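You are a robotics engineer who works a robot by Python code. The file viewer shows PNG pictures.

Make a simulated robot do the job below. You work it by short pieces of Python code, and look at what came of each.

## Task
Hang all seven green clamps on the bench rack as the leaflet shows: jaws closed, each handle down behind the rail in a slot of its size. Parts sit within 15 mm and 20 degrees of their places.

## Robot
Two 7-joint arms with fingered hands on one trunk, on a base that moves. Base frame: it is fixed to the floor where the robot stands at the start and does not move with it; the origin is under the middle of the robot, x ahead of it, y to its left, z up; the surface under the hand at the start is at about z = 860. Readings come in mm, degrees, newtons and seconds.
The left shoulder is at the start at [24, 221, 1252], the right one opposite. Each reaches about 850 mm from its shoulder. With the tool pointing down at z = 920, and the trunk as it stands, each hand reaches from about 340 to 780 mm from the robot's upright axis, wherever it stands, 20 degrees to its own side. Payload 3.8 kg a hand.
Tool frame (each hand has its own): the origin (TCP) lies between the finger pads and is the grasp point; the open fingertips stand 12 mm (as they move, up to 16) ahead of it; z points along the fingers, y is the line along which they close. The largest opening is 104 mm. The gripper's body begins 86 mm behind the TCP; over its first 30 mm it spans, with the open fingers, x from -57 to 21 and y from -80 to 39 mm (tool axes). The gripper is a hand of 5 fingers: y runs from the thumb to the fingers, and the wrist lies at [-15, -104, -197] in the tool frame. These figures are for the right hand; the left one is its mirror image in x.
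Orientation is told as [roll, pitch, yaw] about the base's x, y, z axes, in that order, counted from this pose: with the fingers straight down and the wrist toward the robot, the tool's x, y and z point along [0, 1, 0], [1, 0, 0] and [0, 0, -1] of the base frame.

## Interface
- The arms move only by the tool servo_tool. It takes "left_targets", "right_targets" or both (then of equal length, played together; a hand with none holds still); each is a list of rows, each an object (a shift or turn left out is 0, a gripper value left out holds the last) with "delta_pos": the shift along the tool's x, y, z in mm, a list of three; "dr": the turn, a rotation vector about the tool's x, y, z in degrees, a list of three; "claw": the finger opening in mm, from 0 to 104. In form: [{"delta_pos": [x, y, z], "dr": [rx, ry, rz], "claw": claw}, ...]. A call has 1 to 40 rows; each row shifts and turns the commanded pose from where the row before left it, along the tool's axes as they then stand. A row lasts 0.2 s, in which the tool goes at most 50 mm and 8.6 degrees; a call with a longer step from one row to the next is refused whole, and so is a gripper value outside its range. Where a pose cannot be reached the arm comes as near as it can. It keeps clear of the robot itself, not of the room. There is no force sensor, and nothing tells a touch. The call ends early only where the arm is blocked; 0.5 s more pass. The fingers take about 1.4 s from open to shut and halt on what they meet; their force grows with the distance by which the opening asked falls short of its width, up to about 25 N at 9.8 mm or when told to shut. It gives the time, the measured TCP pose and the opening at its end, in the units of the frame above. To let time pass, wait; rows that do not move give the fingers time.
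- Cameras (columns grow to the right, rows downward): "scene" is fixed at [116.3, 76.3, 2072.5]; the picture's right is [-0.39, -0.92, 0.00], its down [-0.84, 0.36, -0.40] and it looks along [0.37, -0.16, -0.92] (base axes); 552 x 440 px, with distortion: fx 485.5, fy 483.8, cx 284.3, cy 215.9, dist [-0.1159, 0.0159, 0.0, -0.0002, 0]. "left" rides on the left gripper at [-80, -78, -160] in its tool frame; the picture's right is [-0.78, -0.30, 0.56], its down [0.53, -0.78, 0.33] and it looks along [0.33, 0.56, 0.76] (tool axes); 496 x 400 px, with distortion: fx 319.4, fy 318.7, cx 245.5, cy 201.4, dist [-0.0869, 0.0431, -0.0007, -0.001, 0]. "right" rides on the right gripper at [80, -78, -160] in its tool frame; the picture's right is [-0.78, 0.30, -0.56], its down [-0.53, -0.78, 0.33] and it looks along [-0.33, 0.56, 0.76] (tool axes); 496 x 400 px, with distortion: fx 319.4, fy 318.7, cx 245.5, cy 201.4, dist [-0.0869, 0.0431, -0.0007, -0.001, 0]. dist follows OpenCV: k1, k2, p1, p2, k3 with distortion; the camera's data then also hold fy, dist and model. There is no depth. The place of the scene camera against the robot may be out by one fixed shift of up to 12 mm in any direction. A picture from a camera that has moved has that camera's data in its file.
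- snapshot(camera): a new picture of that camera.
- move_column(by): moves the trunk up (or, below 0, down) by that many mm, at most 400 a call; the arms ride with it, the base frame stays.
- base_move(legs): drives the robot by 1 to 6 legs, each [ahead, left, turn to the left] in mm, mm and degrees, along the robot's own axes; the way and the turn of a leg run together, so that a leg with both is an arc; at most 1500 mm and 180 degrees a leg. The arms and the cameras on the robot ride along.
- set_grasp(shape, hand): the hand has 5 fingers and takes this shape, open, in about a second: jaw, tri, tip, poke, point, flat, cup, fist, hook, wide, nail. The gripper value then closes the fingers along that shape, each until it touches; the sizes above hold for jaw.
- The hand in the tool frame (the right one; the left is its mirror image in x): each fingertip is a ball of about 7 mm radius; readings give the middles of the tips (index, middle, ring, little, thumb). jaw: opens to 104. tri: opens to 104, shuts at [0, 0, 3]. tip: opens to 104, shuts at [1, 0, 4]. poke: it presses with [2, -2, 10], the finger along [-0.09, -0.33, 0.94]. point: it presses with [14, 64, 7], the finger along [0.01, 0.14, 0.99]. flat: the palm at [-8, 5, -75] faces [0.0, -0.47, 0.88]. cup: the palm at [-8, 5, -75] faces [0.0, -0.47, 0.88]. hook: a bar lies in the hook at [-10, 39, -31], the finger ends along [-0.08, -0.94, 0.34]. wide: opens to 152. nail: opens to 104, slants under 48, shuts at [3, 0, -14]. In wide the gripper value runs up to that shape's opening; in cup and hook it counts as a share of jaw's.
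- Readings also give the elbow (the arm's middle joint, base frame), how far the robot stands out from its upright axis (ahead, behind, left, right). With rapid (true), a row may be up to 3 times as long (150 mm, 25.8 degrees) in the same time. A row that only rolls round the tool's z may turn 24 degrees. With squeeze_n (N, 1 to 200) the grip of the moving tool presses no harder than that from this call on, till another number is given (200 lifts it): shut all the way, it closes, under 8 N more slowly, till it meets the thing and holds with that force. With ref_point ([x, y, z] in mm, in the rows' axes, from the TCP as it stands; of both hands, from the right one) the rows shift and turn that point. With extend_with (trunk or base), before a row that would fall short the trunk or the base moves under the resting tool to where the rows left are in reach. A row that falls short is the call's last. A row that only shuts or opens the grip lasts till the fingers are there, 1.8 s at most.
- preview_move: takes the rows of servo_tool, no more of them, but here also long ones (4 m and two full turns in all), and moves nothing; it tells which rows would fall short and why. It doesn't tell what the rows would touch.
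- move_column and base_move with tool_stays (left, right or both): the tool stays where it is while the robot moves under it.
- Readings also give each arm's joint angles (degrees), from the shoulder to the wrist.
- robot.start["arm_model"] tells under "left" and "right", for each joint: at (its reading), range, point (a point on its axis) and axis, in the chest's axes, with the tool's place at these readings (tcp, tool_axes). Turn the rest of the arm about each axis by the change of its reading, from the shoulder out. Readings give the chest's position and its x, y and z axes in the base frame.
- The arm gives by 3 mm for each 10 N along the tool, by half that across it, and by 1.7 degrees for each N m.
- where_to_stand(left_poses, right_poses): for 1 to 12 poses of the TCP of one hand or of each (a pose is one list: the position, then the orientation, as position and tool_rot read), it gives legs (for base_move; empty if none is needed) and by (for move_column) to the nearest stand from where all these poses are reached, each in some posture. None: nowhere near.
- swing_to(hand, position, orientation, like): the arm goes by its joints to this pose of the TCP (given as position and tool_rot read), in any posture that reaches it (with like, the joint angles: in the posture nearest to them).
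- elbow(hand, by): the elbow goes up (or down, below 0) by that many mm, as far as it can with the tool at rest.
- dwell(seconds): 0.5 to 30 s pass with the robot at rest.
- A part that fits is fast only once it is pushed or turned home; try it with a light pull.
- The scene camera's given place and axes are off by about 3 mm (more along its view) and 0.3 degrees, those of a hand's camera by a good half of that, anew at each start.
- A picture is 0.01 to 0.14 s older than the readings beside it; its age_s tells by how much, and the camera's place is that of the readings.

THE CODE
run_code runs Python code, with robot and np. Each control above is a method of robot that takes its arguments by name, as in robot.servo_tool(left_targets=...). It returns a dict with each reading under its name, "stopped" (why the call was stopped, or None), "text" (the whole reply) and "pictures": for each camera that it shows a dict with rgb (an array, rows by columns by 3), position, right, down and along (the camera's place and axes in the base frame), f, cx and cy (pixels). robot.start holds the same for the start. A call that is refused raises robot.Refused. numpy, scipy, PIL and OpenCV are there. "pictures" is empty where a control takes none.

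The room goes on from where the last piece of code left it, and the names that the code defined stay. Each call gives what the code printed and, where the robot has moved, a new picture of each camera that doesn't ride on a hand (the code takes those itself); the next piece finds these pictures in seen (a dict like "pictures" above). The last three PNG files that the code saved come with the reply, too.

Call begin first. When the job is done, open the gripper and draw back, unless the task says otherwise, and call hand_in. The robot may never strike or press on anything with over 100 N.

Request:
begin()

```text
The code runs in /workdir/runs/start0.
t: 0.0
left_position: [604.5, 20.8, 1243.2]
left_tool_rot: [0.0, 0.0, -0.1]
left_finger_gap: 103.7
left_shape: jaw
left_fingertips: [[-5.8, 57.5, 3.4], [11.4, 59.2, 4.4], [27.8, 60.2, 0.2], [43.4, 56.9, -18.5], [-0.7, -58.8, 2.2]]
left_joint angles: [106.9, 16.0, -78.1, 69.0, -112.3, 86.9, -128.8]
left_elbow: [300.7, 272.1, 1329.8]
right_position: [374.4, -370.5, 1326.8]
right_tool_rot: [0.0, 0.0, 0.0]
right_finger_gap: 103.5
right_shape: jaw
right_fingertips: [[6.8, 57.8, 2.3], [-11.1, 59.2, 3.4], [-28.2, 58.8, 0.0], [-42.8, 57.4, -19.3], [-0.1, -59.2, 2.2]]
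right_joint angles: [74.3, 71.2, -14.5, 110.9, 82.3, -115.2, 27.1]
right_elbow: [128.4, -498.2, 1244.8]
trunk travel left (down, up): [-325.0, 131.0]
robot x, y, heading: [-3.2, -1.1, 0.1]
stands out: [681.0, 316.0, 348.0, 569.0]
chest position: [-16.2, -0.9, 1254.3]
chest axes: [[0.9989, 0.0, -0.0472], [0.0, 1.0, 0.0001], [0.0472, -0.0001, 0.9989]]
at 0 s; pictures: scene
```

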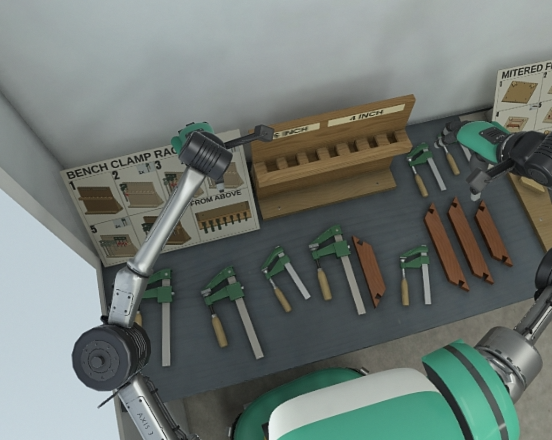

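```python
from PIL import Image
import cv2, json
print(robot.start.keys())
print(json.dumps(robot.start['arm_model'],default=str)[:3500])
def save(p,name,s=2):
    im=Image.fromarray(p['rgb']); im=im.resize((im.width*s,im.height*s),Image.LANCZOS); im.save(name)
S=robot.snapshot(camera='scene'); print(S['text'])
L=robot.snapshot(camera='left'); R=robot.snapshot(camera='right')
print({k:v for k,v in L['pictures']['left'].items() if k!='rgb'})
save(S['pictures']['scene'],'s.png',3);save(L['pictures']['left'],'l.png');save(R['pictures']['right'],'r.png')
```

```text
dict_keys(['stopped', 'text', 't', 'left_position', 'left_tool_rot', 'left_finger_gap', 'left_shape', 'left_fingertips', 'left_joint angles', 'left_elbow', 'right_position', 'right_tool_rot', 'right_finger_gap', 'right_shape', 'right_fingertips', 'right_joint angles', 'right_elbow', 'trunk travel left (down, up)', 'robot x, y, heading', 'stands out', 'chest position', 'chest axes', 'pictures', 'arm_model'])
{"left": {"at": [106.89, 16.02, -78.09, 68.96, -112.27, 86.92, -128.75], "range": [[-66.0, 170.0], [-23.0, 147.0], [-147.0, 147.0], [2.0, 144.0], [-164.0, 164.0], [-115.0, 115.0], [-172.0, 172.0]], "point": [[39.7, 152.2, 0.2], [39.7, 221.2, 0.2], [120.3, 245.4, 24.7], [314.1, 274.0, 90.0], [391.5, 209.9, 132.3], [506.4, 36.2, 212.2], [541.6, 36.2, 169.9]], "axis": [[0.0, -1.0, 0.0001], [-0.2907, 0.0001, 0.9568], [-0.9197, -0.276, -0.2794], [0.339, -0.1985, -0.9196], [-0.5153, 0.7786, -0.358], [0.6, 0.6261, 0.4981], [-0.6387, 0.0, 0.7694]], "slides": [false, false, false, false, false, false, false], "tcp": [620.1, 21.2, 20.1], "tool_axes": [[-0.0001, 1.0, -0.0001], [0.9989, 0.0001, 0.0471], [0.0471, -0.0001, -0.9989]]}, "right": {"at": [74.29, 71.23, -14.52, 110.85, 82.29, -115.17, 27.1], "range": [[-66.0, 170.0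], [-23.0, 147.0], [-147.0, 147.0], [2.0, 144.0], [-164.0, 164.0], [-115.0, 115.0], [-172.0, 172.0]], "point": [[39.7, -152.0, 0.3], [39.7, -221.0, 0.3], [66.9, -303.9, -7.4], [144.7, -495.1, 0.5], [195.0, -477.1, 95.6], [272.6, -385.1, 283.4], [307.7, -385.1, 241.1]], "axis": [[0.0, -1.0, 0.0001], [-0.2706, -0.0001, -0.9627], [0.3098, -0.9468, -0.087], [-0.8145, -0.3115, 0.4895], [0.3481, 0.4125, 0.8418], [0.3506, -0.8901, 0.2912], [0.6389, -0.0001, -0.7693]], "slides": [false, false, false, false, false, false, false], "tcp": [386.2, -370.1, 91.3], "tool_axes": [[-0.0001, 1.0, -0.0002], [0.9989, 0.0001, 0.0473], [0.0473, -0.0002, -0.9989]]}}
taken
{'position': array([ 528.2,  -59.3, 1404.5]), 'right': array([-0.2961, -0.7762, -0.5566]), 'down': array([-0.7769,  0.5346, -0.3324]), 'along': array([ 0.5556,  0.3342, -0.7613]), 'f': 319.4, 'cx': 245.5, 'cy': 201.4, 'fy': 318.7, 'dist': array([-0.0869,  0.0431, -0.0007, -0.001 ,  0.    ]), 'model': 'radial', 'age_s': 0.016}
at 0 s; pictures: s.png, l.png, r.png
```

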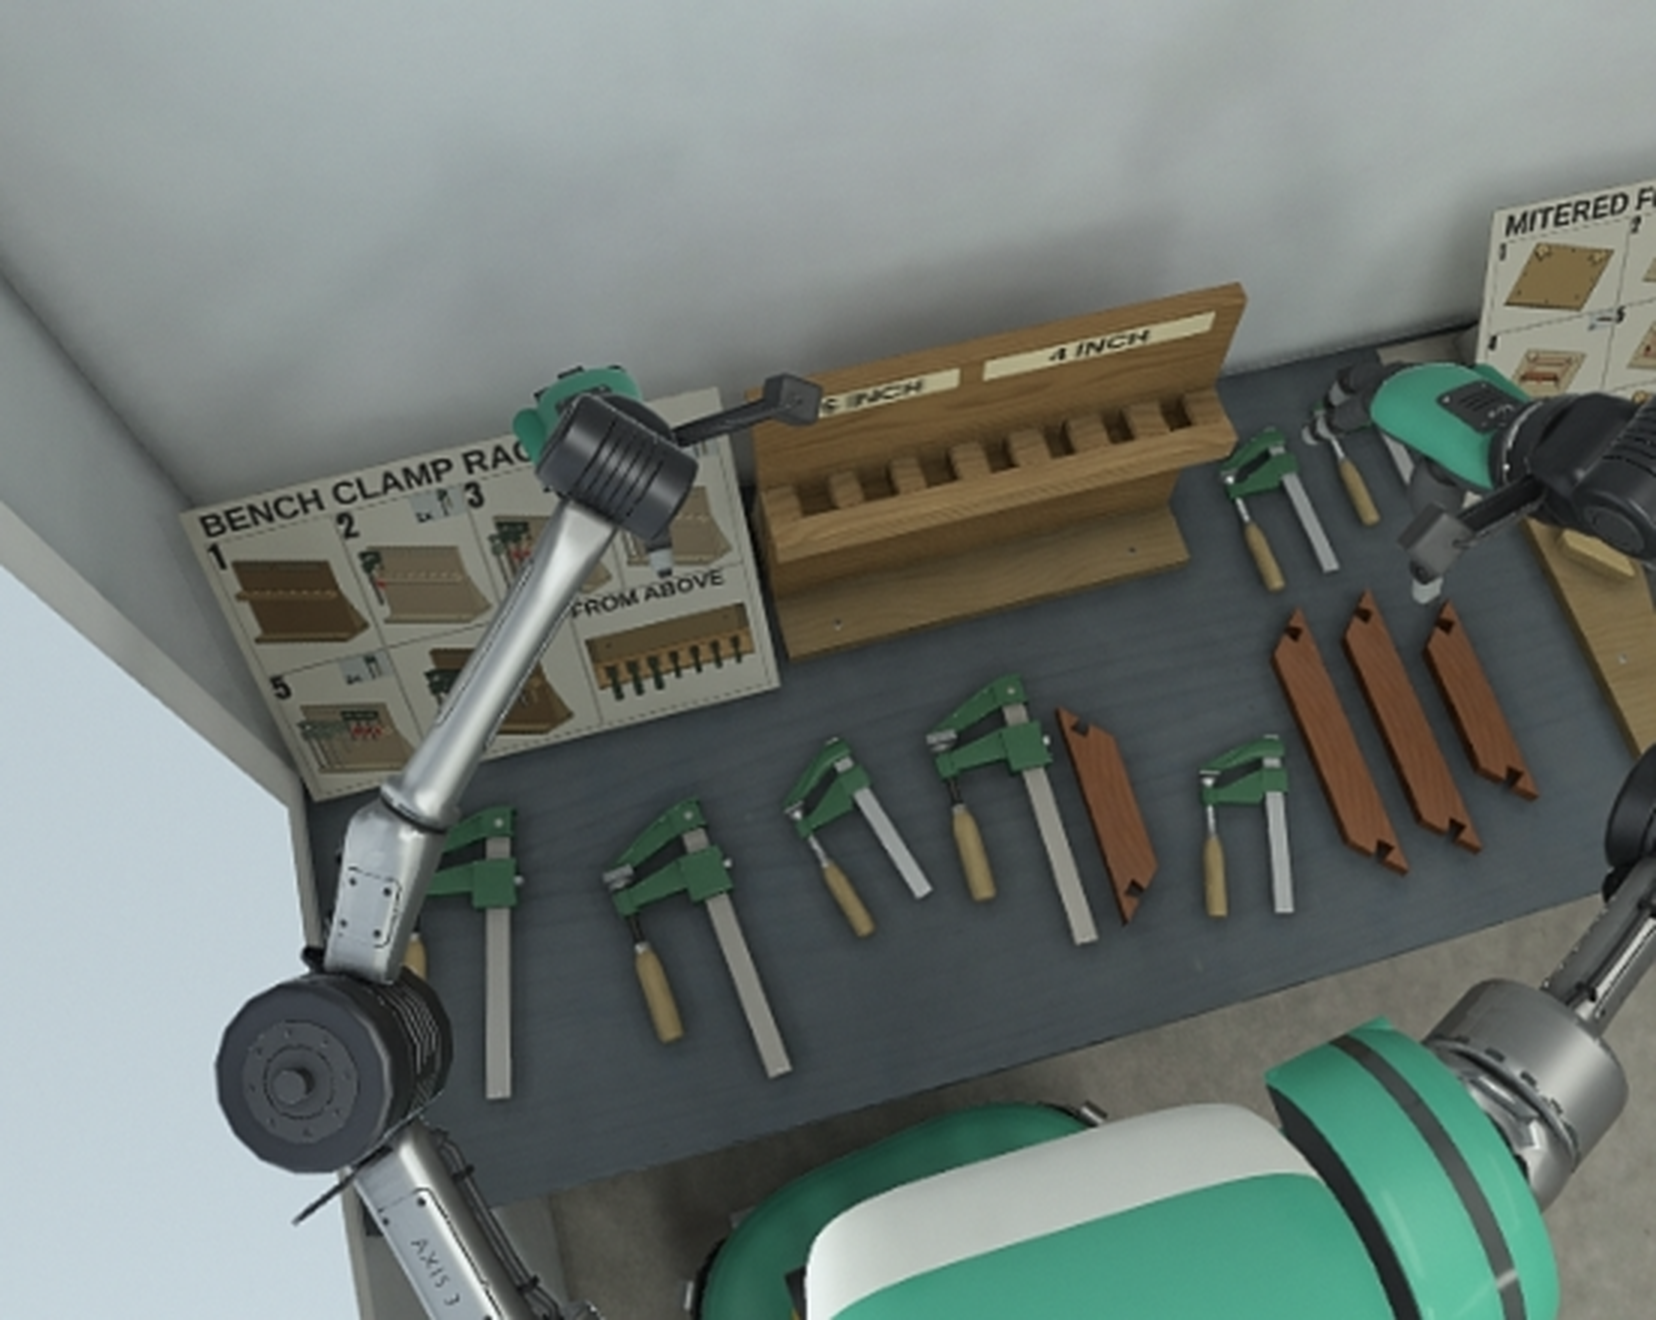

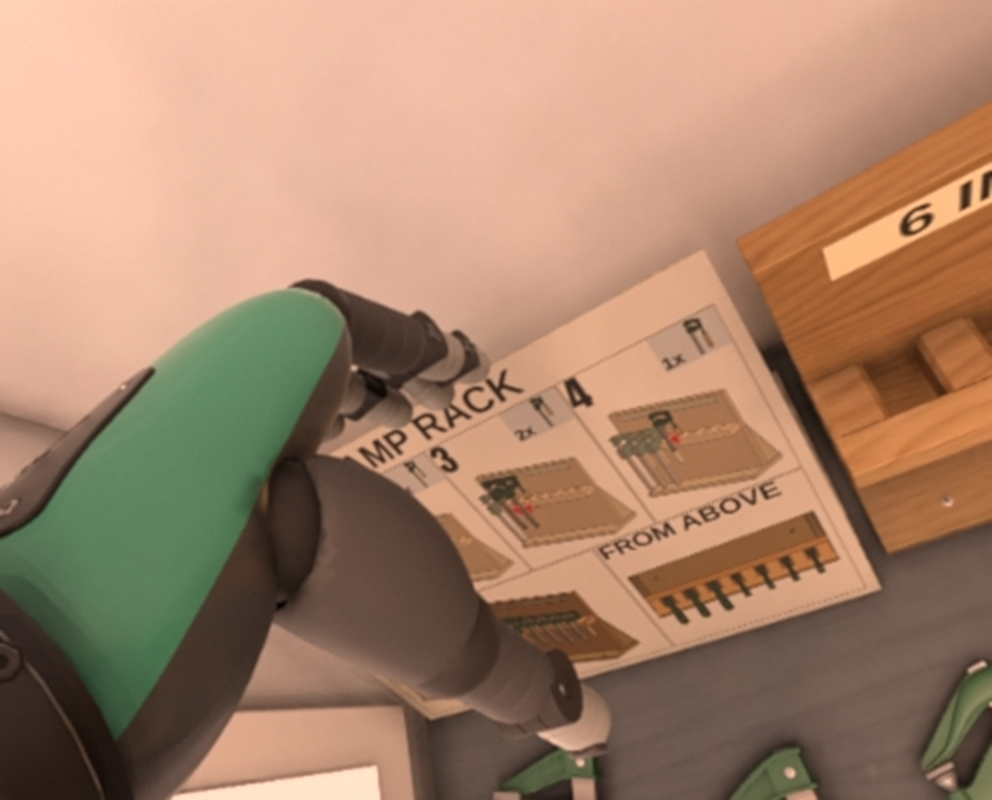

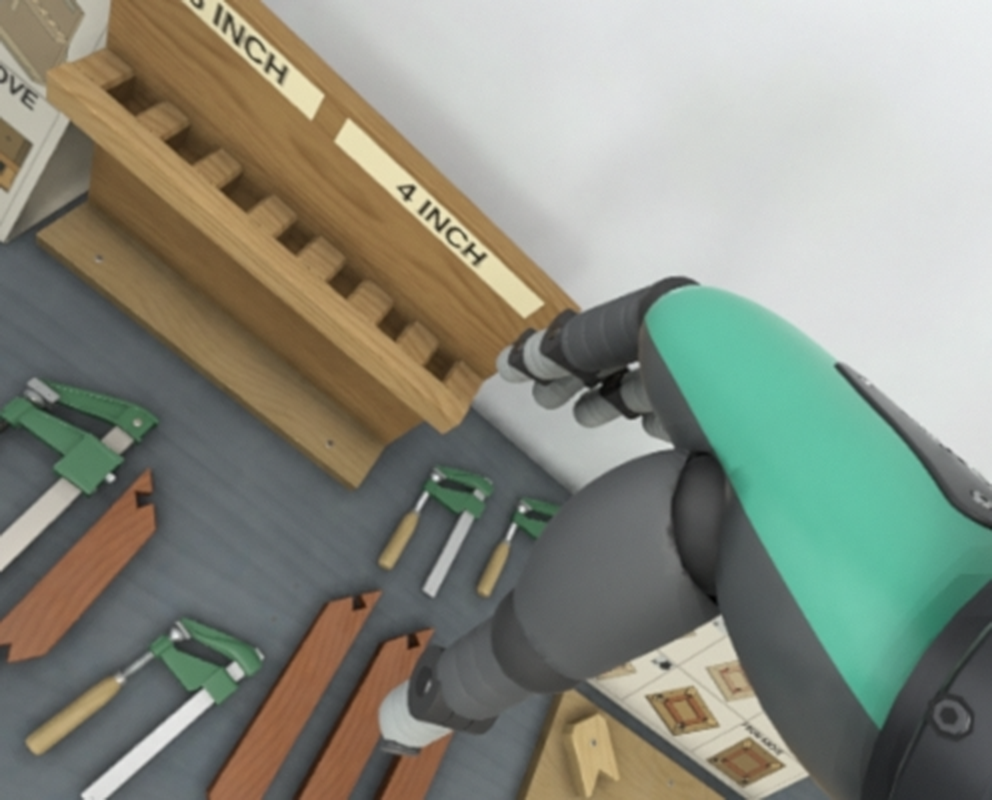

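```python
from scipy.spatial.transform import Rotation as Rot, Slerp
np.set_printoptions(precision=1,suppress=True,linewidth=160)
R0=np.array([[0,1,0],[1,0,0],[0,0,-1.]]).T
def rpy2R(r): return Rot.from_euler('xyz',r,degrees=True).as_matrix()@R0
def R2rpy(R): return Rot.from_matrix(R@R0.T).as_euler('xyz',degrees=True)
def Kof(p): return np.array([[p['f'],0,p['cx']],[0,p.get('fy',p['f']),p['cy']],[0,0,1.]])
def Cof(p):
    M=np.array([p['right'],p['down'],p['along']],float).T
    u,s,vt=np.linalg.svd(M); return u@vt
def ray(p,uv):
    x=cv2.undistortPointsIter(np.array(uv,float).reshape(1,1,2),Kof(p),np.array(p['dist'],float),None,None,(3,50,1e-9))[0,0]
    d=Cof(p)@np.array([x[0],x[1],1]); return np.array(p['position'],float),d/np.linalg.norm(d)
def onz(p,uv,z):
    o,d=ray(p,uv); return o+d*(z-o[2])/d[2]
def proj(p,X):
    X=np.atleast_2d(np.array(X,float)); Y=(X-p['position'])@Cof(p)
    uv,_=cv2.projectPoints(Y,np.zeros(3),np.zeros(3),Kof(p),np.array(p['dist'],float)); return uv[:,0]
def tri(obs):
    A=np.zeros((3,3));b=np.zeros(3);rs=[ray(p,uv) for p,uv in obs]
    for o,d in rs:
        M=np.eye(3)-np.outer(d,d);A+=M;b+=M@o
    X=np.linalg.solve(A,b); return X,[round(float(np.linalg.norm(np.cross(X-o,d))),1) for o,d in rs]
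s0=S['pictures']['scene'];l0=L['pictures']['left'];r0=R['pictures']['right']
print({k:v for k,v in s0.items() if k!='rgb'})
def U(u,v,s): return ((u+.5)/s-.5,(v+.5)/s-.5)
print('base FL',tri([(s0,U(790,660,3)),(l0,U(887,552,2)),(r0,U(38,240,2))]))
print('base FR',tri([(s0,U(1189,559,3)),(r0,U(357,487,2))]))
print('screw L',tri([(s0,U(837,624,3)),(l0,U(948,501,2)),(r0,U(98,259,2))]))
print('screw R',tri([(s0,U(1132,550,3)),(r0,U(330,443,2))]))
print('rail FL',tri([(s0,U(777,548,3)),(l0,U(848,465,2)),(r0,U(47,75,2))]))
print('rail FR',tri([(s0,U(1237,440,3)),(r0,U(452,415,2))]))
print('top L',tri([(s0,U(746,393,3)),(l0,U(738,241,2))]))
print('leaf BR',tri([(s0,U(779,686,3)),(l0,U(881,589,2)),(r0,U(3,240,2))]))
print('leaf TR',tri([(s0,U(718,388,3)),(l0,U(703,250,2))]))
print('leaf BL',tri([(s0,U(314,800,3)),(l0,U(428,718,2))]))
for n,uv in dict(A=(498,1098),Ah=(498,820),B=(780,1075),Bh=(688,815),C=(924,895),Ch=(832,745),D=(1086,941),Dh=(1011,690),E=(1284,911),Eh=(1270,740),F=(1330,570),Fh=(1270,435),G=(1371,524),edge=(900,1045),e2=(1500,915),wall=(1300,365),lw=(310,830),lw2=(345,1170)).items(): print(n,onz(s0,U(*uv,3),865))
```

```text
{'position': array([ 116.3,   76.3, 2072.5]), 'right': array([-0.4, -0.9,  0. ]), 'down': array([-0.8,  0.4, -0.4]), 'along': array([ 0.4, -0.2, -0.9]), 'f': 485.5, 'cx': 284.3, 'cy': 215.9, 'fy': 483.8, 'dist': array([-0.1,  0. ,  0. , -0. ,  0. ]), 'model': 'radial', 'age_s': 0.058}
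base FL (array([608.6, -73.3, 871.5]), [2.9, 1.6, 1.7])
base FR (array([ 555.4, -446.7,  882.2]), [1.7, 1.7])
screw L (array([ 618.9, -124.2,  884.3]), [3.6, 2.1, 2.2])
screw R (array([ 582.4, -400.7,  884.3]), [2.8, 2.8])
rail FL (array([ 618.6,  -74. , 1072.8]), [1.4, 2.8, 3.2])
rail FR (array([ 550.7, -433. , 1103.2]), [3.3, 3.3])
top L (array([ 729.2,  -93.8, 1124.2]), [0.3, 0.3])
leaf BR (array([588.1, -55.2, 874.5]), [3.1, 2.2, 1.1])
leaf TR (array([ 765.8,  -80.9, 1086.9]), [1.2, 1.2])
leaf BL (array([649.7, 362. , 868. ]), [2.6, 2.6])
A [348.  290.9 865. ]
Ah [573.  217.4 865. ]
B [277.6  72.6 865. ]
Bh [513.1  63.2 865. ]
C [368.8 -95.6 865. ]
Ch [524.  -76.3 865. ]
D [ 279.  -204.2  865. ]
Dh [ 509.5 -243.8  865. ]
E [ 234.1 -371.   865. ]
Eh [ 375. -436.  865.]
F [ 501.1 -573.5  865. ]
Fh [ 653.1 -595.3  865. ]
G [ 528.3 -636.2  865. ]
edge [261.7 -26.4 865. ]
e2 [ 153.7 -543.2  865. ]
wall [ 713.6 -665.9  865. ]
lw [628.2 374.3 865. ]
lw2 [340.1 424.8 865. ]
at 0 s; pictures: none, as the robot has not moved
```

```python
ST=dict(robot.start)
def upd(r):
    for k,v in r.items():
        if k not in('pictures','text'): ST[k]=v
    if r.get('stopped'): print('STOPPED:',r['stopped'])
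    return r
def pose(h): return np.array(ST[h+'_position'],float),rpy2R(ST[h+'_tool_rot'])
def rows_between(p0,Ra,p1,Rb,step=30,ang=6,claw=None,n=None):
    rv=Rot.from_matrix(Ra.T@Rb).as_rotvec(degrees=True)
    if n is None: n=max(1,int(np.ceil(max(np.linalg.norm(p1-p0)/step,np.linalg.norm(rv)/ang))))
    rows=[];Rc=Ra.copy()
    for i in range(n):
        d=Rc.T@((p1-p0)/n); row={'delta_pos':d.tolist(),'dr':(rv/n).tolist()}
        if claw is not None: row['claw']=float(claw)
        rows.append(row); Rc=Rc@Rot.from_rotvec(rv/n,degrees=True).as_matrix()
    return rows
def show(h):
    print(h,np.array(ST[h+'_position']),np.array(ST[h+'_tool_rot']),'gap',ST[h+'_finger_gap'],'q',np.array(ST[h+'_joint angles']),'elb',np.array(ST[h+'_elbow']),'t',ST['t'])
def move(h,p,Rm=None,step=30,ang=6,claw=None,quiet=False,**kw):
    p0,Ra=pose(h); p=np.array(p,float)
    if Rm is None: Rm=Ra
    rows=rows_between(p0,Ra,p,Rm,step,ang,claw)
    for i in range(0,len(rows),40):
        r=upd(robot.servo_tool(**{h+'_targets':rows[i:i+40]},**kw))
        if r.get('stopped'): break
    p1,Rb=pose(h); e=np.linalg.norm(p1-p); ea=np.degrees(Rot.from_matrix(Rb.T@Rm).magnitude())
    if not quiet or e>3 or ea>2: show(h); print('   err',p1-p,round(ea,1))
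    return r
def prev(h,wps):
    p0,Ra=pose(h);rows=[]
    for p,Rm in wps:
        p=np.array(p,float); rows+=rows_between(p0,Ra,p,Rm,n=1); p0,Ra=p,Rm
    r=robot.preview_move(**{h+'_targets':rows}); print(r['text']); return r
CAMP={'left':np.array([-80,-78,-160.]),'right':np.array([80,-78,-160.])}
def _on(M):
    u,s,vt=np.linalg.svd(np.array(M,float)); return u@vt
CAMR={}
for h,pp in(('left',l0),('right',r0)):
    p,Rm=pose(h); CAMR[h]=Rm.T@Cof(pp); CAMP[h]=Rm.T@(np.array(pp['position'])-p); print(h,CAMP[h],np.round(CAMR[h],3).tolist())
PICS={}
def snap(c,name=None,s=2):
    r=robot.snapshot(camera=c); p=r['pictures'][c]
    if name: PICS[name]=p; save(p,name+'.png',s)
    return p
def lookpose(h,target,dist,Rm,uv):
    d=Rm@CAMR[h]@np.array([(uv[0]-245.5)/319.4,(uv[1]-201.4)/318.7,1]); d/=np.linalg.norm(d)
    return np.array(target,float)-d*dist-Rm@CAMP[h]
Rm=rpy2R([0,-10,-25])
p=lookpose('left',[700,100,980],330,Rm,(330,200)); print(p)
prev('left',[(p,Rm)])
```

```text
left [ -80.2  -76.2 -161.3] [[-0.777, 0.533, 0.335], [-0.295, -0.778, 0.555], [0.557, 0.332, 0.761]]
right [  81.3  -77.  -159.6] [[-0.776, -0.536, -0.333], [0.297, -0.776, 0.557], [-0.557, 0.333, 0.761]]
[ 627.8  177.4 1092.8]
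every row is in reach
left fingertips at the last pose, as now bent (base frame): [[677.0, 148.0, 1101.0], [685.0, 163.0, 1101.0], [693.0, 178.0, 1105.0], [693.0, 195.0, 1123.0], [575.0, 202.0, 1082.0]]
at 0 s; pictures: scene
```

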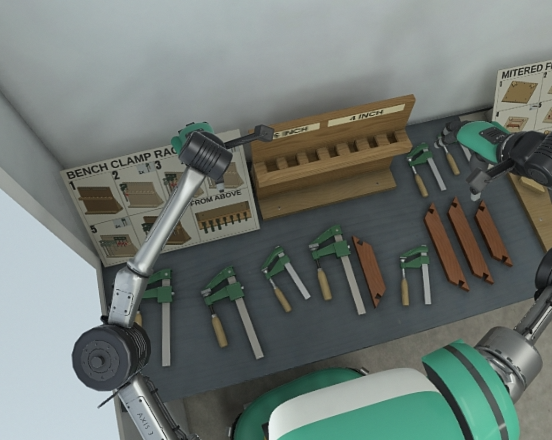

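```python
p0,Ra=pose('left')
move('left',(p0+p)/2,rpy2R([0,-5,-12]))
if ST['left_elbow'][1]<320:
    move('left',p,Rm)
snap('left','lf1',3);
```

```text
STOPPED: stopped in row 4 (left hand): the arm was blocked; the commanded pose is now the measured one
left [ 615.    86.6 1178. ] [  0.2  -4.4 -10.1] gap 103.7 q [  98.2   33.   -78.7   84.4 -114.3   73.5 -137.4] elb [ 281.5  354.5 1284.3] t 1.5
   err [ -1.1 -12.5  10. ] 2.0
at 1 s; pictures: scene, lf1.png
```

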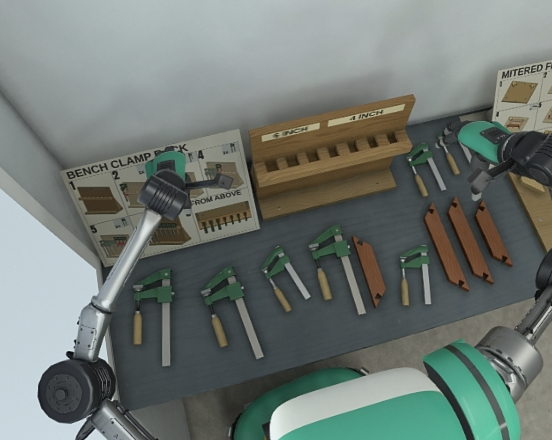

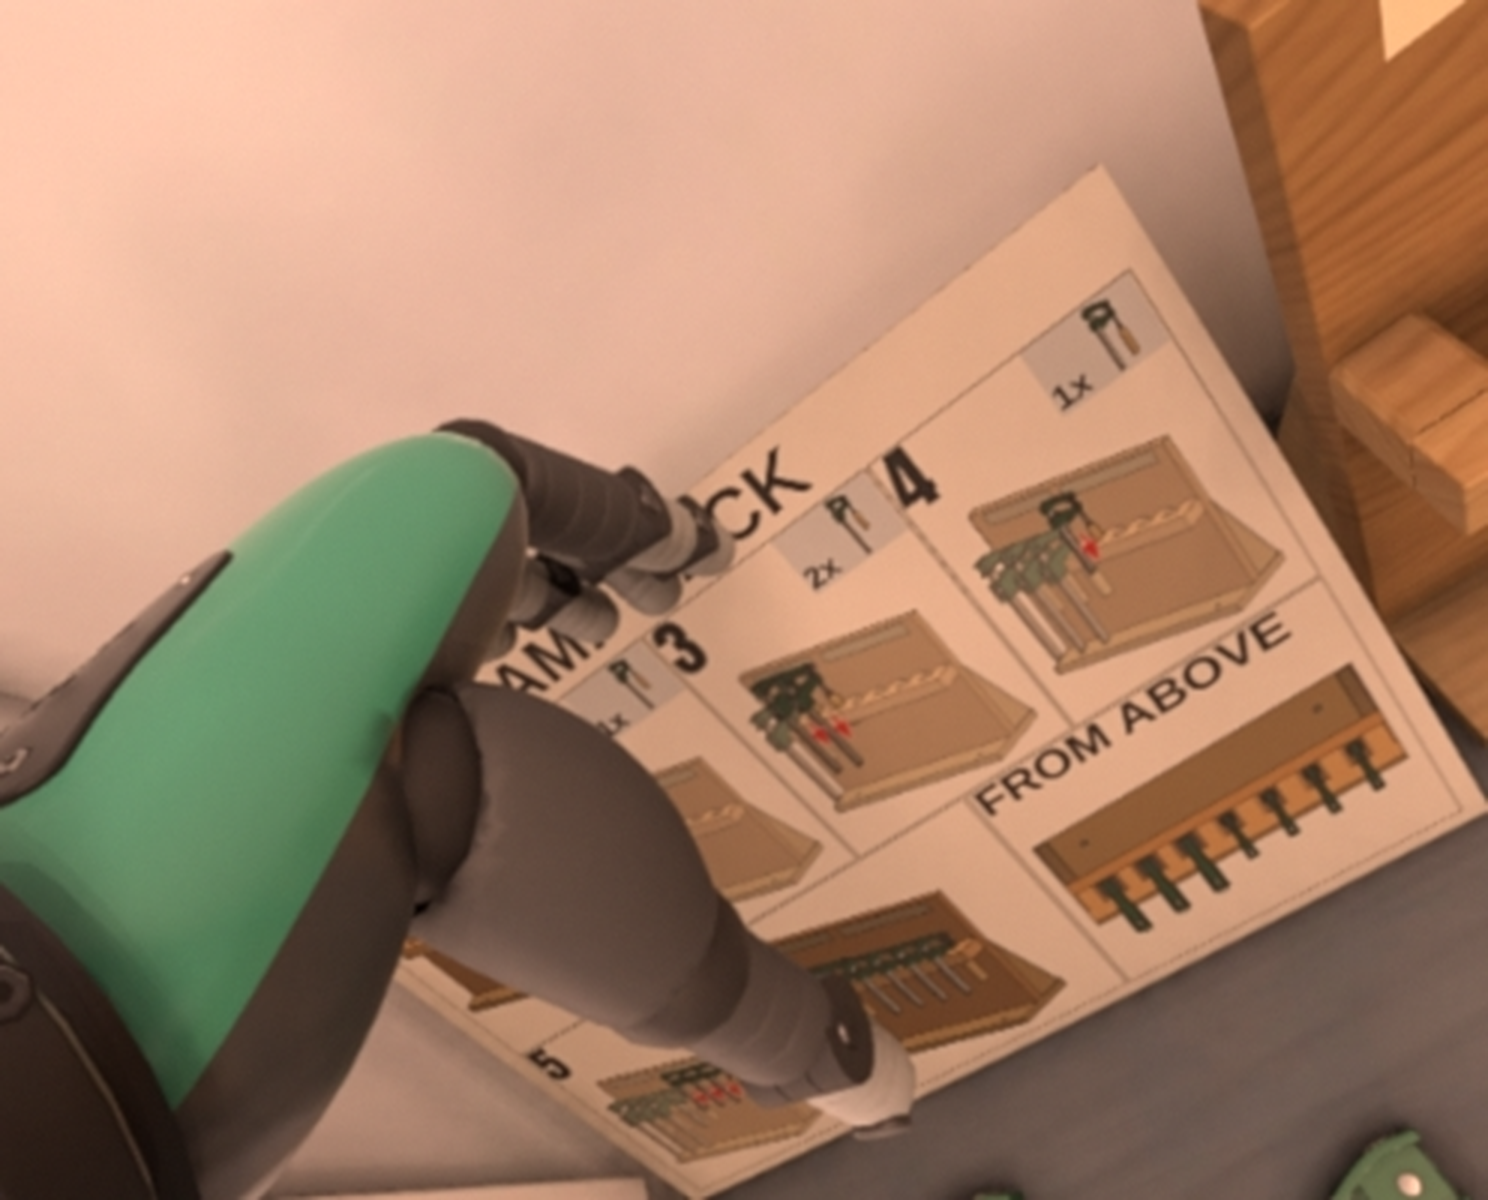

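```python
r=move('left',[604.5,20.8,1243.2],rpy2R([0,0,0]),step=20)
print(r['text'])
AM=robot.start['arm_model']
def fk(h,q,chest=None):
    m=AM[h];T=np.eye(4);pts=[]
    for i in range(7):
        a=np.array(m['axis'][i]);a/=np.linalg.norm(a);pt=np.array(m['point'][i])
        pts.append(T[:3,:3]@pt+T[:3,3])
        Rj=Rot.from_rotvec(a*np.radians(q[i]-m['at'][i])).as_matrix();Tj=np.eye(4);Tj[:3,:3]=Rj;Tj[:3,3]=pt-Rj@pt;T=T@Tj
    p=T[:3,:3]@np.array(m['tcp'])+T[:3,3];Rm=T[:3,:3]@_on(np.array(m['tool_axes']).T)
    cp,cR=chest if chest is not None else (np.array(ST['chest position']),_on(np.array(ST['chest axes']).T))
    return cR@p+cp,cR@Rm,np.array(pts)@cR.T+cp
for h in('left','right'):
    p,Rm,pts=fk(h,ST[h+'_joint angles']);print(p,R2rpy(Rm));print(pts);show(h)
s1=snap('scene','s1',3)
```

```text
left [ 605.5   20.7 1244.9] [0.2 0.  0. ] gap 103.7 q [ 107.    16.   -78.3   68.7 -112.1   86.8 -129.1] elb [ 302.8  272.4 1332.2] t 3.0
   err [ 1.  -0.1  1.7] 0.2
t: 3.0
left_position: [605.5, 20.7, 1244.9]
left_tool_rot: [0.2, 0.0, 0.0]
left_finger_gap: 103.7
left_shape: jaw
left_fingertips: [[-5.8, 57.5, 3.4], [11.4, 59.2, 4.4], [27.8, 60.2, 0.2], [43.4, 56.9, -18.5], [-0.7, -58.8, 2.2]]
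left_joint angles: [107.0, 16.0, -78.3, 68.7, -112.1, 86.8, -129.1]
left_elbow: [302.8, 272.4, 1332.2]
right_position: [373.4, -370.9, 1325.4]
right_tool_rot: [0.0, 0.0, 0.0]
right_finger_gap: 103.5
right_shape: jaw
right_fingertips: [[6.8, 57.8, 2.3], [-11.1, 59.2, 3.4], [-28.2, 58.8, 0.0], [-42.8, 57.4, -19.3], [-0.1, -59.2, 2.2]]
right_joint angles: [74.3, 71.3, -14.5, 110.9, 82.3, -115.2, 27.1]
right_elbow: [128.4, -498.2, 1244.8]
left joints allow a turn about the tool's z of: [30.0, -60.0]
trunk travel left (down, up): [-325.0, 131.0]
robot x, y, heading: [-3.2, -1.2, 0.1]
stands out: [681.0, 316.0, 347.0, 570.0]
chest position: [-15.1, -1.5, 1254.0]
chest axes: [[0.9989, 0.0, -0.0471], [0.0, 1.0, 0.0007], [0.0471, -0.0007, 0.9989]]
[ 606.1   20.6 1244.7] [ 0.2  0.1 -0.1]
[[  24.6  150.7 1252.4]
 [  24.6  219.7 1252.5]
 [ 106.2  243.9 1273.3]
 [ 302.8  272.3 1329.7]
 [ 382.4  208.5 1368.2]
 [ 501.8   35.1 1442.1]
 [ 534.9   35.2 1398.1]]
left [ 605.5   20.7 1244.9] [0.2 0.  0. ] gap 103.7 q [ 107.    16.   -78.3   68.7 -112.1   86.8 -129.1] elb [ 302.8  272.4 1332.2] t 3.0
[ 374.6 -371.9 1326.9] [-0. -0. -0.]
[[  24.6 -153.5 1252.3]
 [  24.6 -222.5 1252.3]
 [  51.3 -305.4 1243.3]
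 [ 129.1 -496.7 1247.5]
 [ 183.8 -478.7 1340.1]
 [ 270.1 -386.8 1524.1]
 [ 303.2 -386.8 1480.2]]
right [ 373.4 -370.9 1325.4] [0. 0. 0.] gap 103.5 q [  74.3   71.3  -14.5  110.9   82.3 -115.2   27.1] elb [ 128.4 -498.2 1244.8] t 3.0
at 3 s; pictures: scene, s1.png
```

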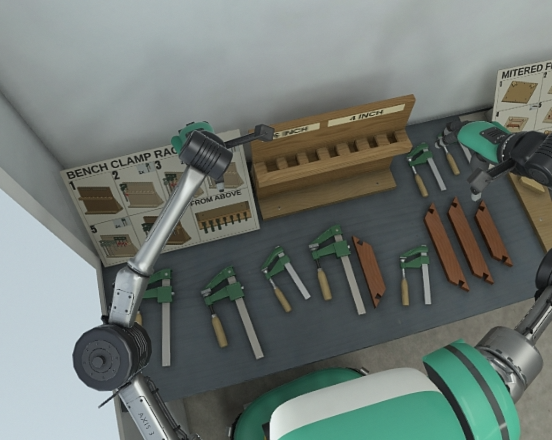

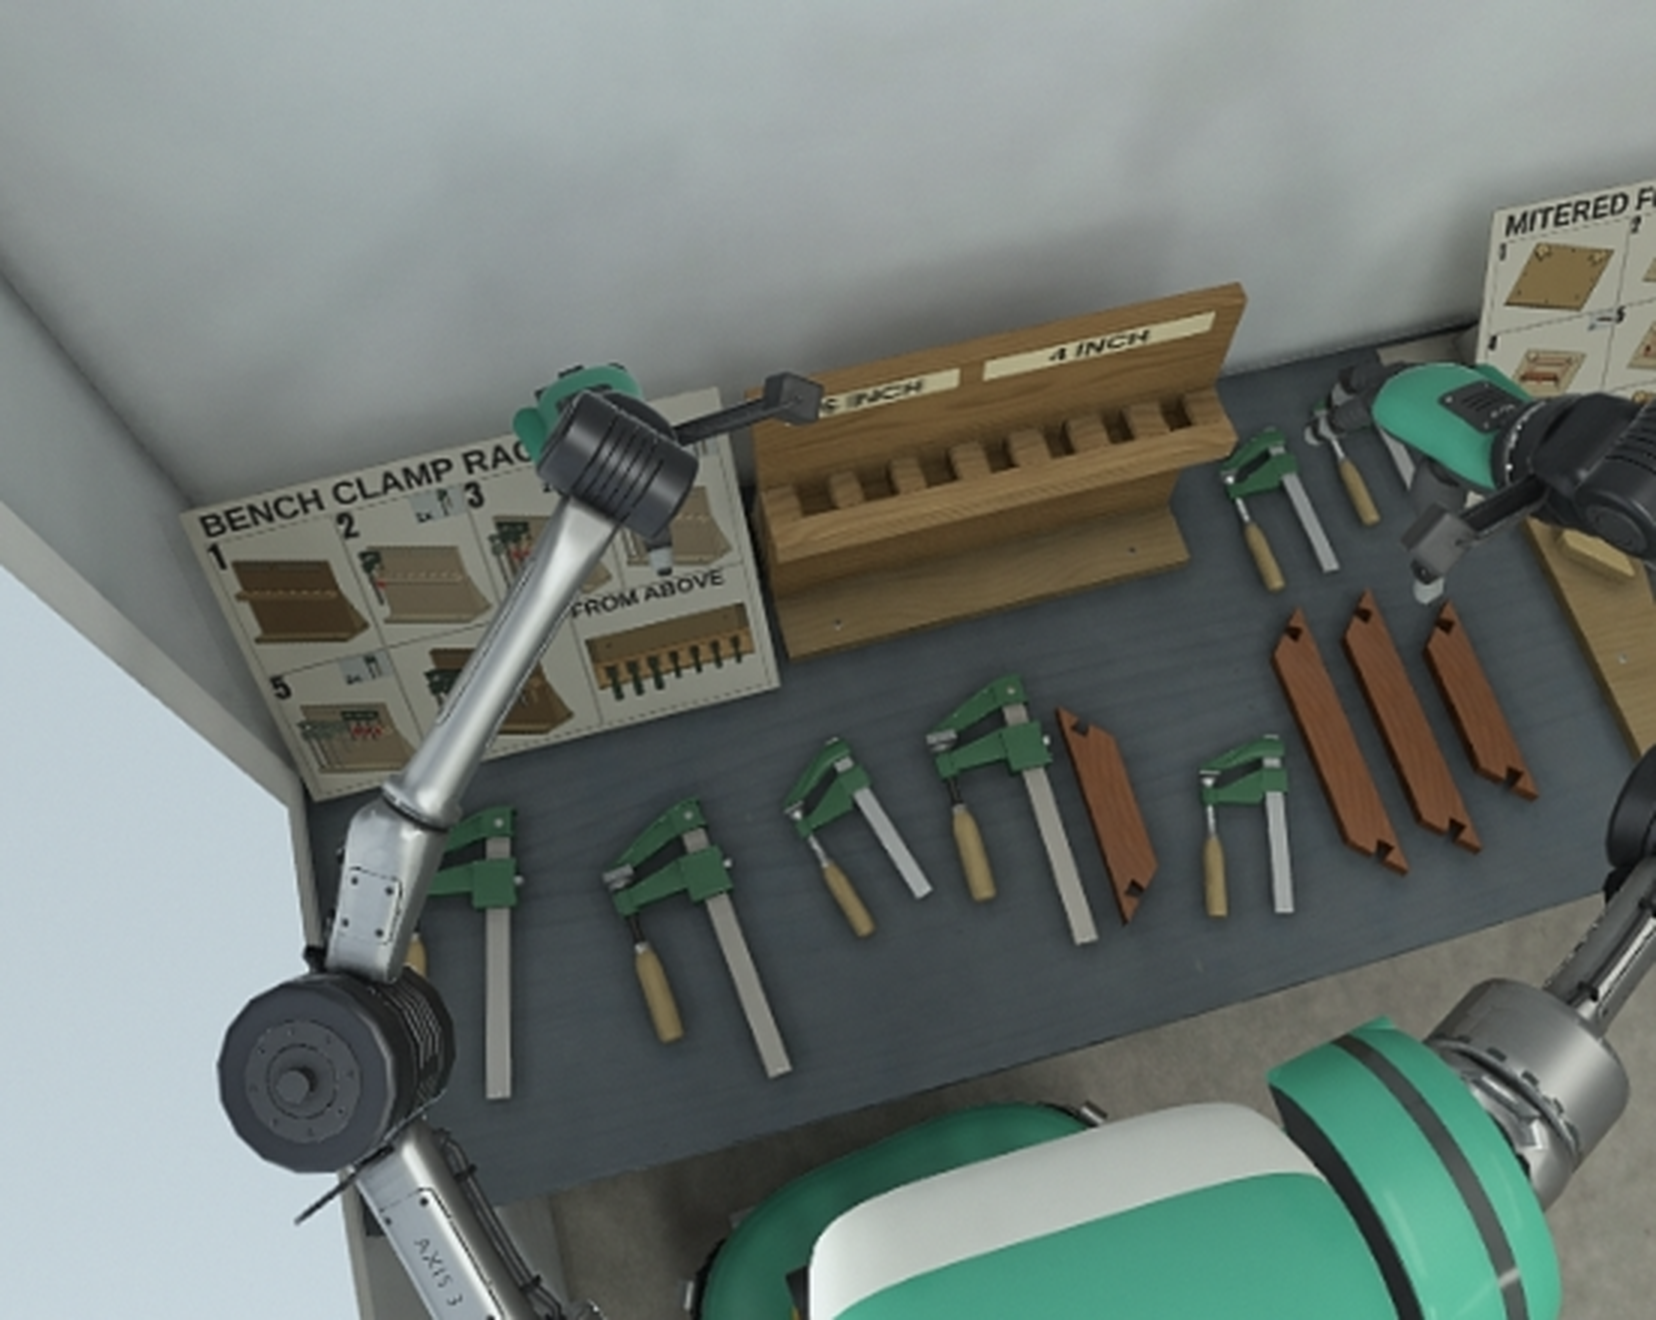

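```python
th=np.radians(-8.1); e1=np.array([np.cos(th),np.sin(th),0]); e2=np.array([-np.sin(th),np.cos(th),0]); e3=np.array([0,0,1.])
E=np.array([e1,e2,e3]).T
def toB(p): return np.array(p)@E
def frB(p): return E@np.array(p,float)
Rm=rpy2R([0,0,0])
for tgt,dist,uv in(([620,-260,1080],300,(170,170)),([450,-230,870],420,(160,200))):
    p=lookpose('right',tgt,dist,Rm,uv);print(p);prev('right',[(p,Rm)])
print(robot.where_to_stand(right_poses=[[620,-260,1150,0,-60,0]])['text'])
```

```text
[ 533.4 -313.1 1170.3]
every row is in reach
right fingertips at the last pose, as now bent (base frame): [[592.0, -306.0, 1169.0], [593.0, -323.0, 1168.0], [593.0, -340.0, 1172.0], [591.0, -355.0, 1191.0], [475.0, -312.0, 1170.0]]
[ 332.  -261.4 1079. ]
right hand would fall short: row 1 (row 1: joint 4 at its end (1 is at the shoulder); short by 74.0 mm and 0.0 degrees; the last pose is in reach with the trunk moved by -150.0 mm; with extend_with the robot looks for a place from which the rows are in reach)
right fingertips at the last pose, as now bent (base frame): [[390.0, -255.0, 1078.0], [391.0, -272.0, 1077.0], [391.0, -289.0, 1081.0], [389.0, -304.0, 1100.0], [273.0, -261.0, 1079.0]]
legs: []
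by: 0.0
at 3 s; pictures: scene
```

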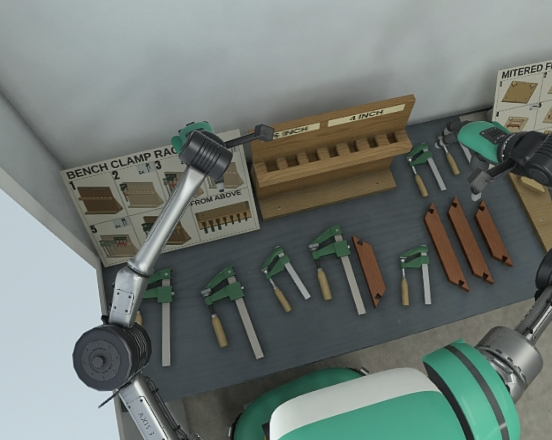

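```python
move('right',[470,-290,1300],rpy2R([0,0,0]))
r1=snap('right','r1',3)
```

```text
right [ 469.9 -289.4 1300.9] [0.  0.1 0. ] gap 103.7 q [  89.5   58.1  -41.6  103.8   73.  -106.5   34.5] elb [ 193.2 -459.2 1262.7] t 4.6
   err [-0.1  0.6  0.9] 0.1
at 5 s; pictures: scene, r1.png
```

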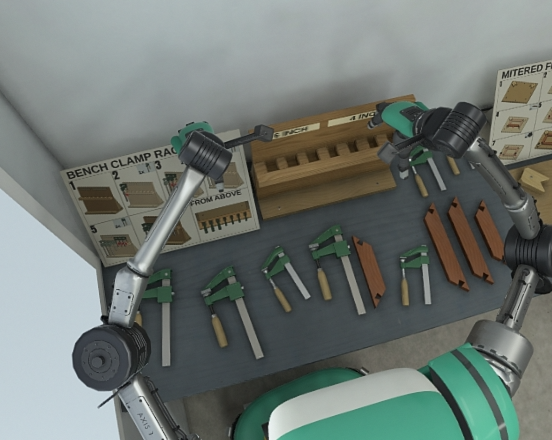

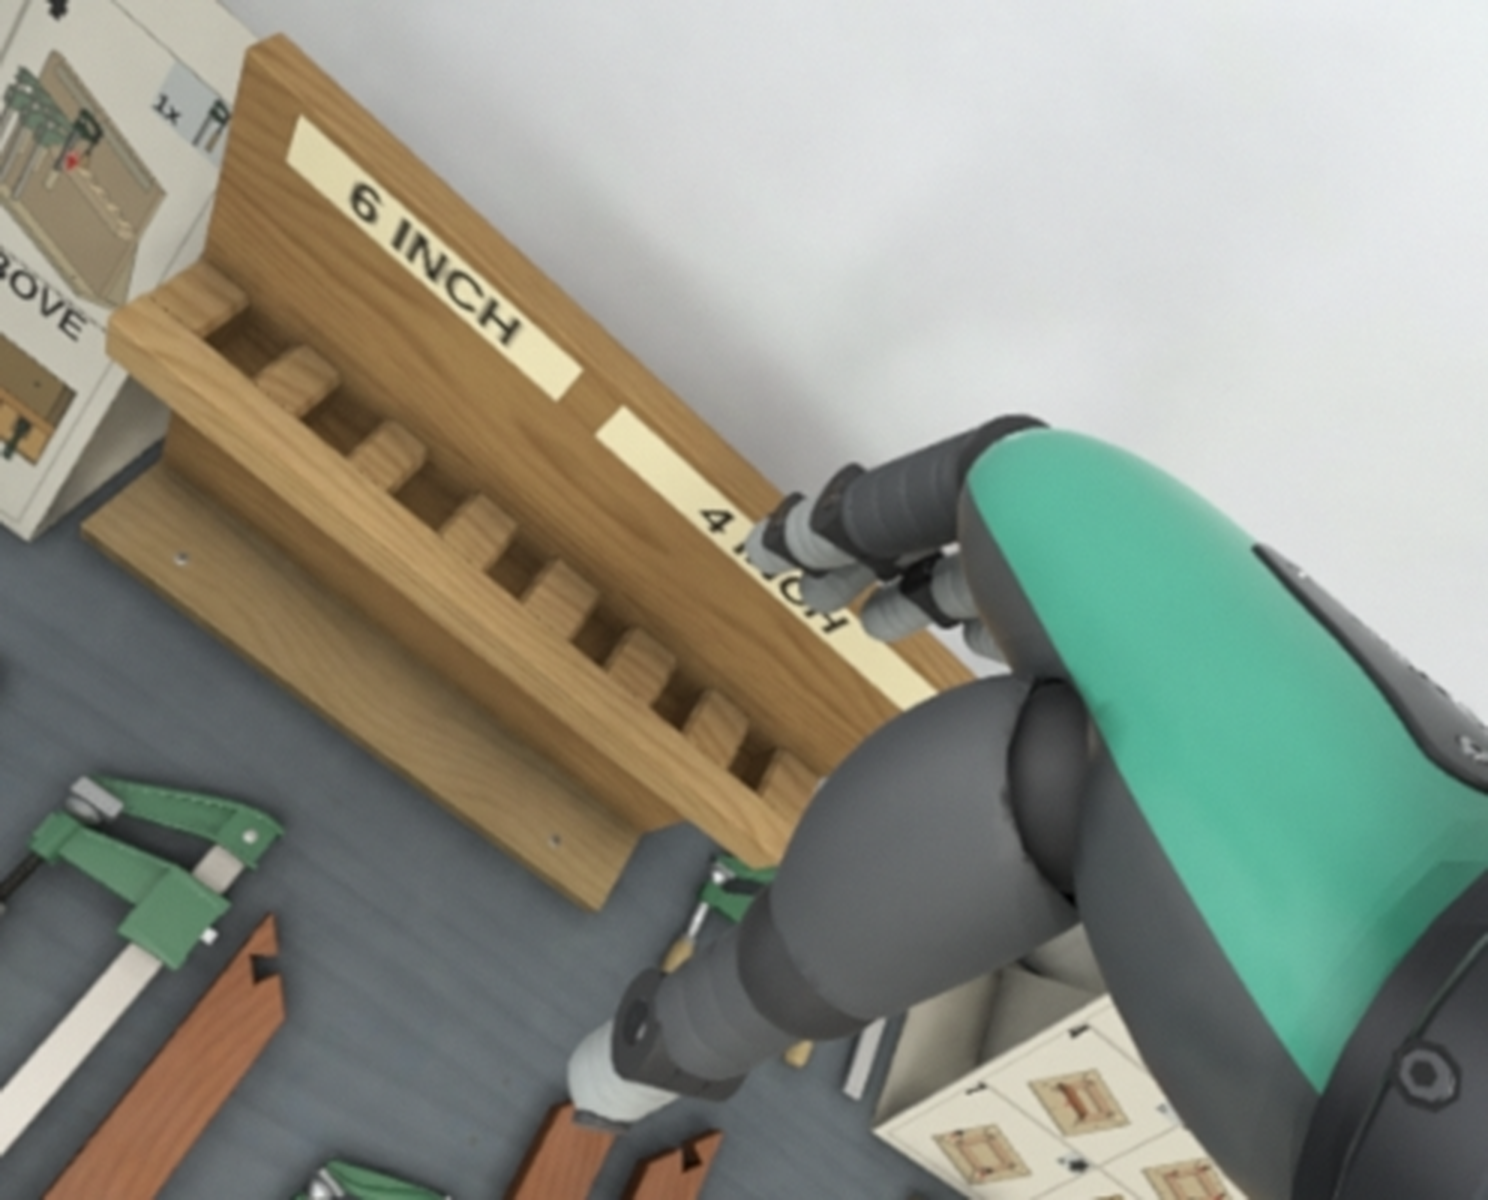

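```python
lf1=PICS['lf1']
def T(name,obs):
    X,e=tri(obs);print(name,X,'bench',toB(X),e);return X
T('board top front L',[(r1,U(248,49,3)),(l0,U(755,271,2)),(lf1,U(1252,28,3))])
T('board top back L',[(r1,U(281,32,3)),(l0,U(738,241,2))])
T('label6 TL',[(r1,U(301,115,3)),(l0,U(822,251,2))])
T('label6 BL',[(r1,U(286,160,3)),(l0,U(835,281,2)),(lf1,U(1387,61,3))])
T('label6 TR',[(r1,U(582,369,3)),(r0,U(324,97,2)),(s0,U(959,369,3))])
T('label4 BL',[(r1,U(595,435,3)),(r0,U(335,141,2)),(s0,U(984,380,3))])
T('rail top FL',[(r1,U(109,317,3)),(lf1,U(1462,498,3)),(r0,U(48,72,2))])
T('rail bot FL',[(r1,U(106,351,3)),(lf1,U(1467,537,3)),(l0,U(857,485,2))])
T('screwL',[(r1,U(181,559,3)),(l0,U(948,501,2)),(r0,U(98,259,2))])
T('screwR',[(r1,U(555,840,3)),(s0,U(1132,550,3)),(r0,U(330,443,2))])
T('rivetD',[(r1,U(250,836,3)),(s0,U(1011,690,3)),(r0,U(137,423,2))])
```

```text
board top front L [ 663.   -83.1 1193.6] bench [ 668.1   11.2 1193.6] [1.8, 0.8, 2.5]
board top back L [ 678.1  -85.1 1196.3] bench [ 683.4   11.3 1196.3] [0.7, 0.7]
label6 TL [ 659.2 -106.  1188.9] bench [ 667.5  -12.1 1188.9] [0.9, 0.9]
label6 BL [ 657.7 -106.3 1165.5] bench [ 666.1  -12.6 1165.5] [1.9, 0.6, 2.2]
label6 TR [ 649.4 -233.7 1181.5] bench [ 675.8 -139.9 1181.5] [0.4, 1.3, 1.7]
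label4 BL [ 645.4 -253.9 1159.9] bench [ 674.7 -160.5 1159.9] [1.2, 1.3, 2.3]
rail top FL [ 612.3  -74.5 1078.9] bench [ 616.7   12.6 1078.9] [2.2, 3.1, 1.0]
rail bot FL [ 612.5  -75.1 1055.2] bench [ 616.9   12.  1055.2] [1.4, 3.0, 1.7]
screwL [ 617.1 -124.9  885.7] bench [628.5 -36.7 885.7] [1.0, 1.0, 1.3]
screwR [ 581.2 -399.7  885.8] bench [ 631.7 -313.8  885.8] [1.5, 3.5, 2.2]
rivetD [ 501.6 -238.8  882.3] bench [ 530.2 -165.7  882.3] [0.6, 2.2, 2.2]
at 5 s; pictures: none, as the robot has not moved
```

```python
move('left',[600,10,1275],rpy2R([0,0,0]),step=20)
r=upd(robot.base_move(legs=[[-60,-200,0],[0,0,-8.1]]));print(r['text'])
snap('scene','s2',3);snap('left','l2',2);snap('right','r2',2);
```

```text
left [ 598.2    9.5 1272.4] [-0.3  0.2  0.2] gap 104.0 q [ 110.    13.1  -77.2   65.  -110.6   89.1 -129.6] elb [ 298.9  261.8 1343.7] t 5.5
   err [-1.8 -0.5 -2.6] 0.4
t: 8.6
left_position: [533.7, -275.2, 1272.3]
left_tool_rot: [-0.3, 0.3, -7.7]
left_finger_gap: 104.0
left_shape: jaw
left_fingertips: [[-5.8, 57.5, 3.4], [11.4, 59.2, 4.4], [27.8, 60.2, 0.2], [43.4, 56.9, -18.5], [-0.7, -58.8, 2.2]]
left_joint angles: [110.0, 13.1, -77.2, 65.0, -110.6, 89.1, -129.6]
left_elbow: [274.1, 13.9, 1345.4]
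right_position: [366.1, -553.9, 1300.5]
right_tool_rot: [0.0, 0.0, -8.1]
right_finger_gap: 103.7
right_shape: jaw
right_fingertips: [[6.8, 57.8, 2.3], [-11.1, 59.2, 3.4], [-28.2, 58.8, 0.0], [-42.8, 57.4, -19.3], [-0.1, -59.2, 2.2]]
right_joint angles: [89.5, 58.2, -41.6, 103.9, 73.0, -106.4, 34.5]
right_elbow: [72.7, -682.9, 1265.0]
trunk travel left (down, up): [-324.0, 132.0]
robot x, y, heading: [-58.5, -197.8, -8.1]
stands out: [675.0, 360.0, 353.0, 538.0]
chest position: [-75.9, -199.5, 1253.6]
chest axes: [[0.989, -0.1403, -0.0475], [0.1405, 0.9901, 0.0009], [0.0469, -0.0076, 0.9989]]
at 9 s; pictures: scene, s2.png, l2.png, r2.png
```

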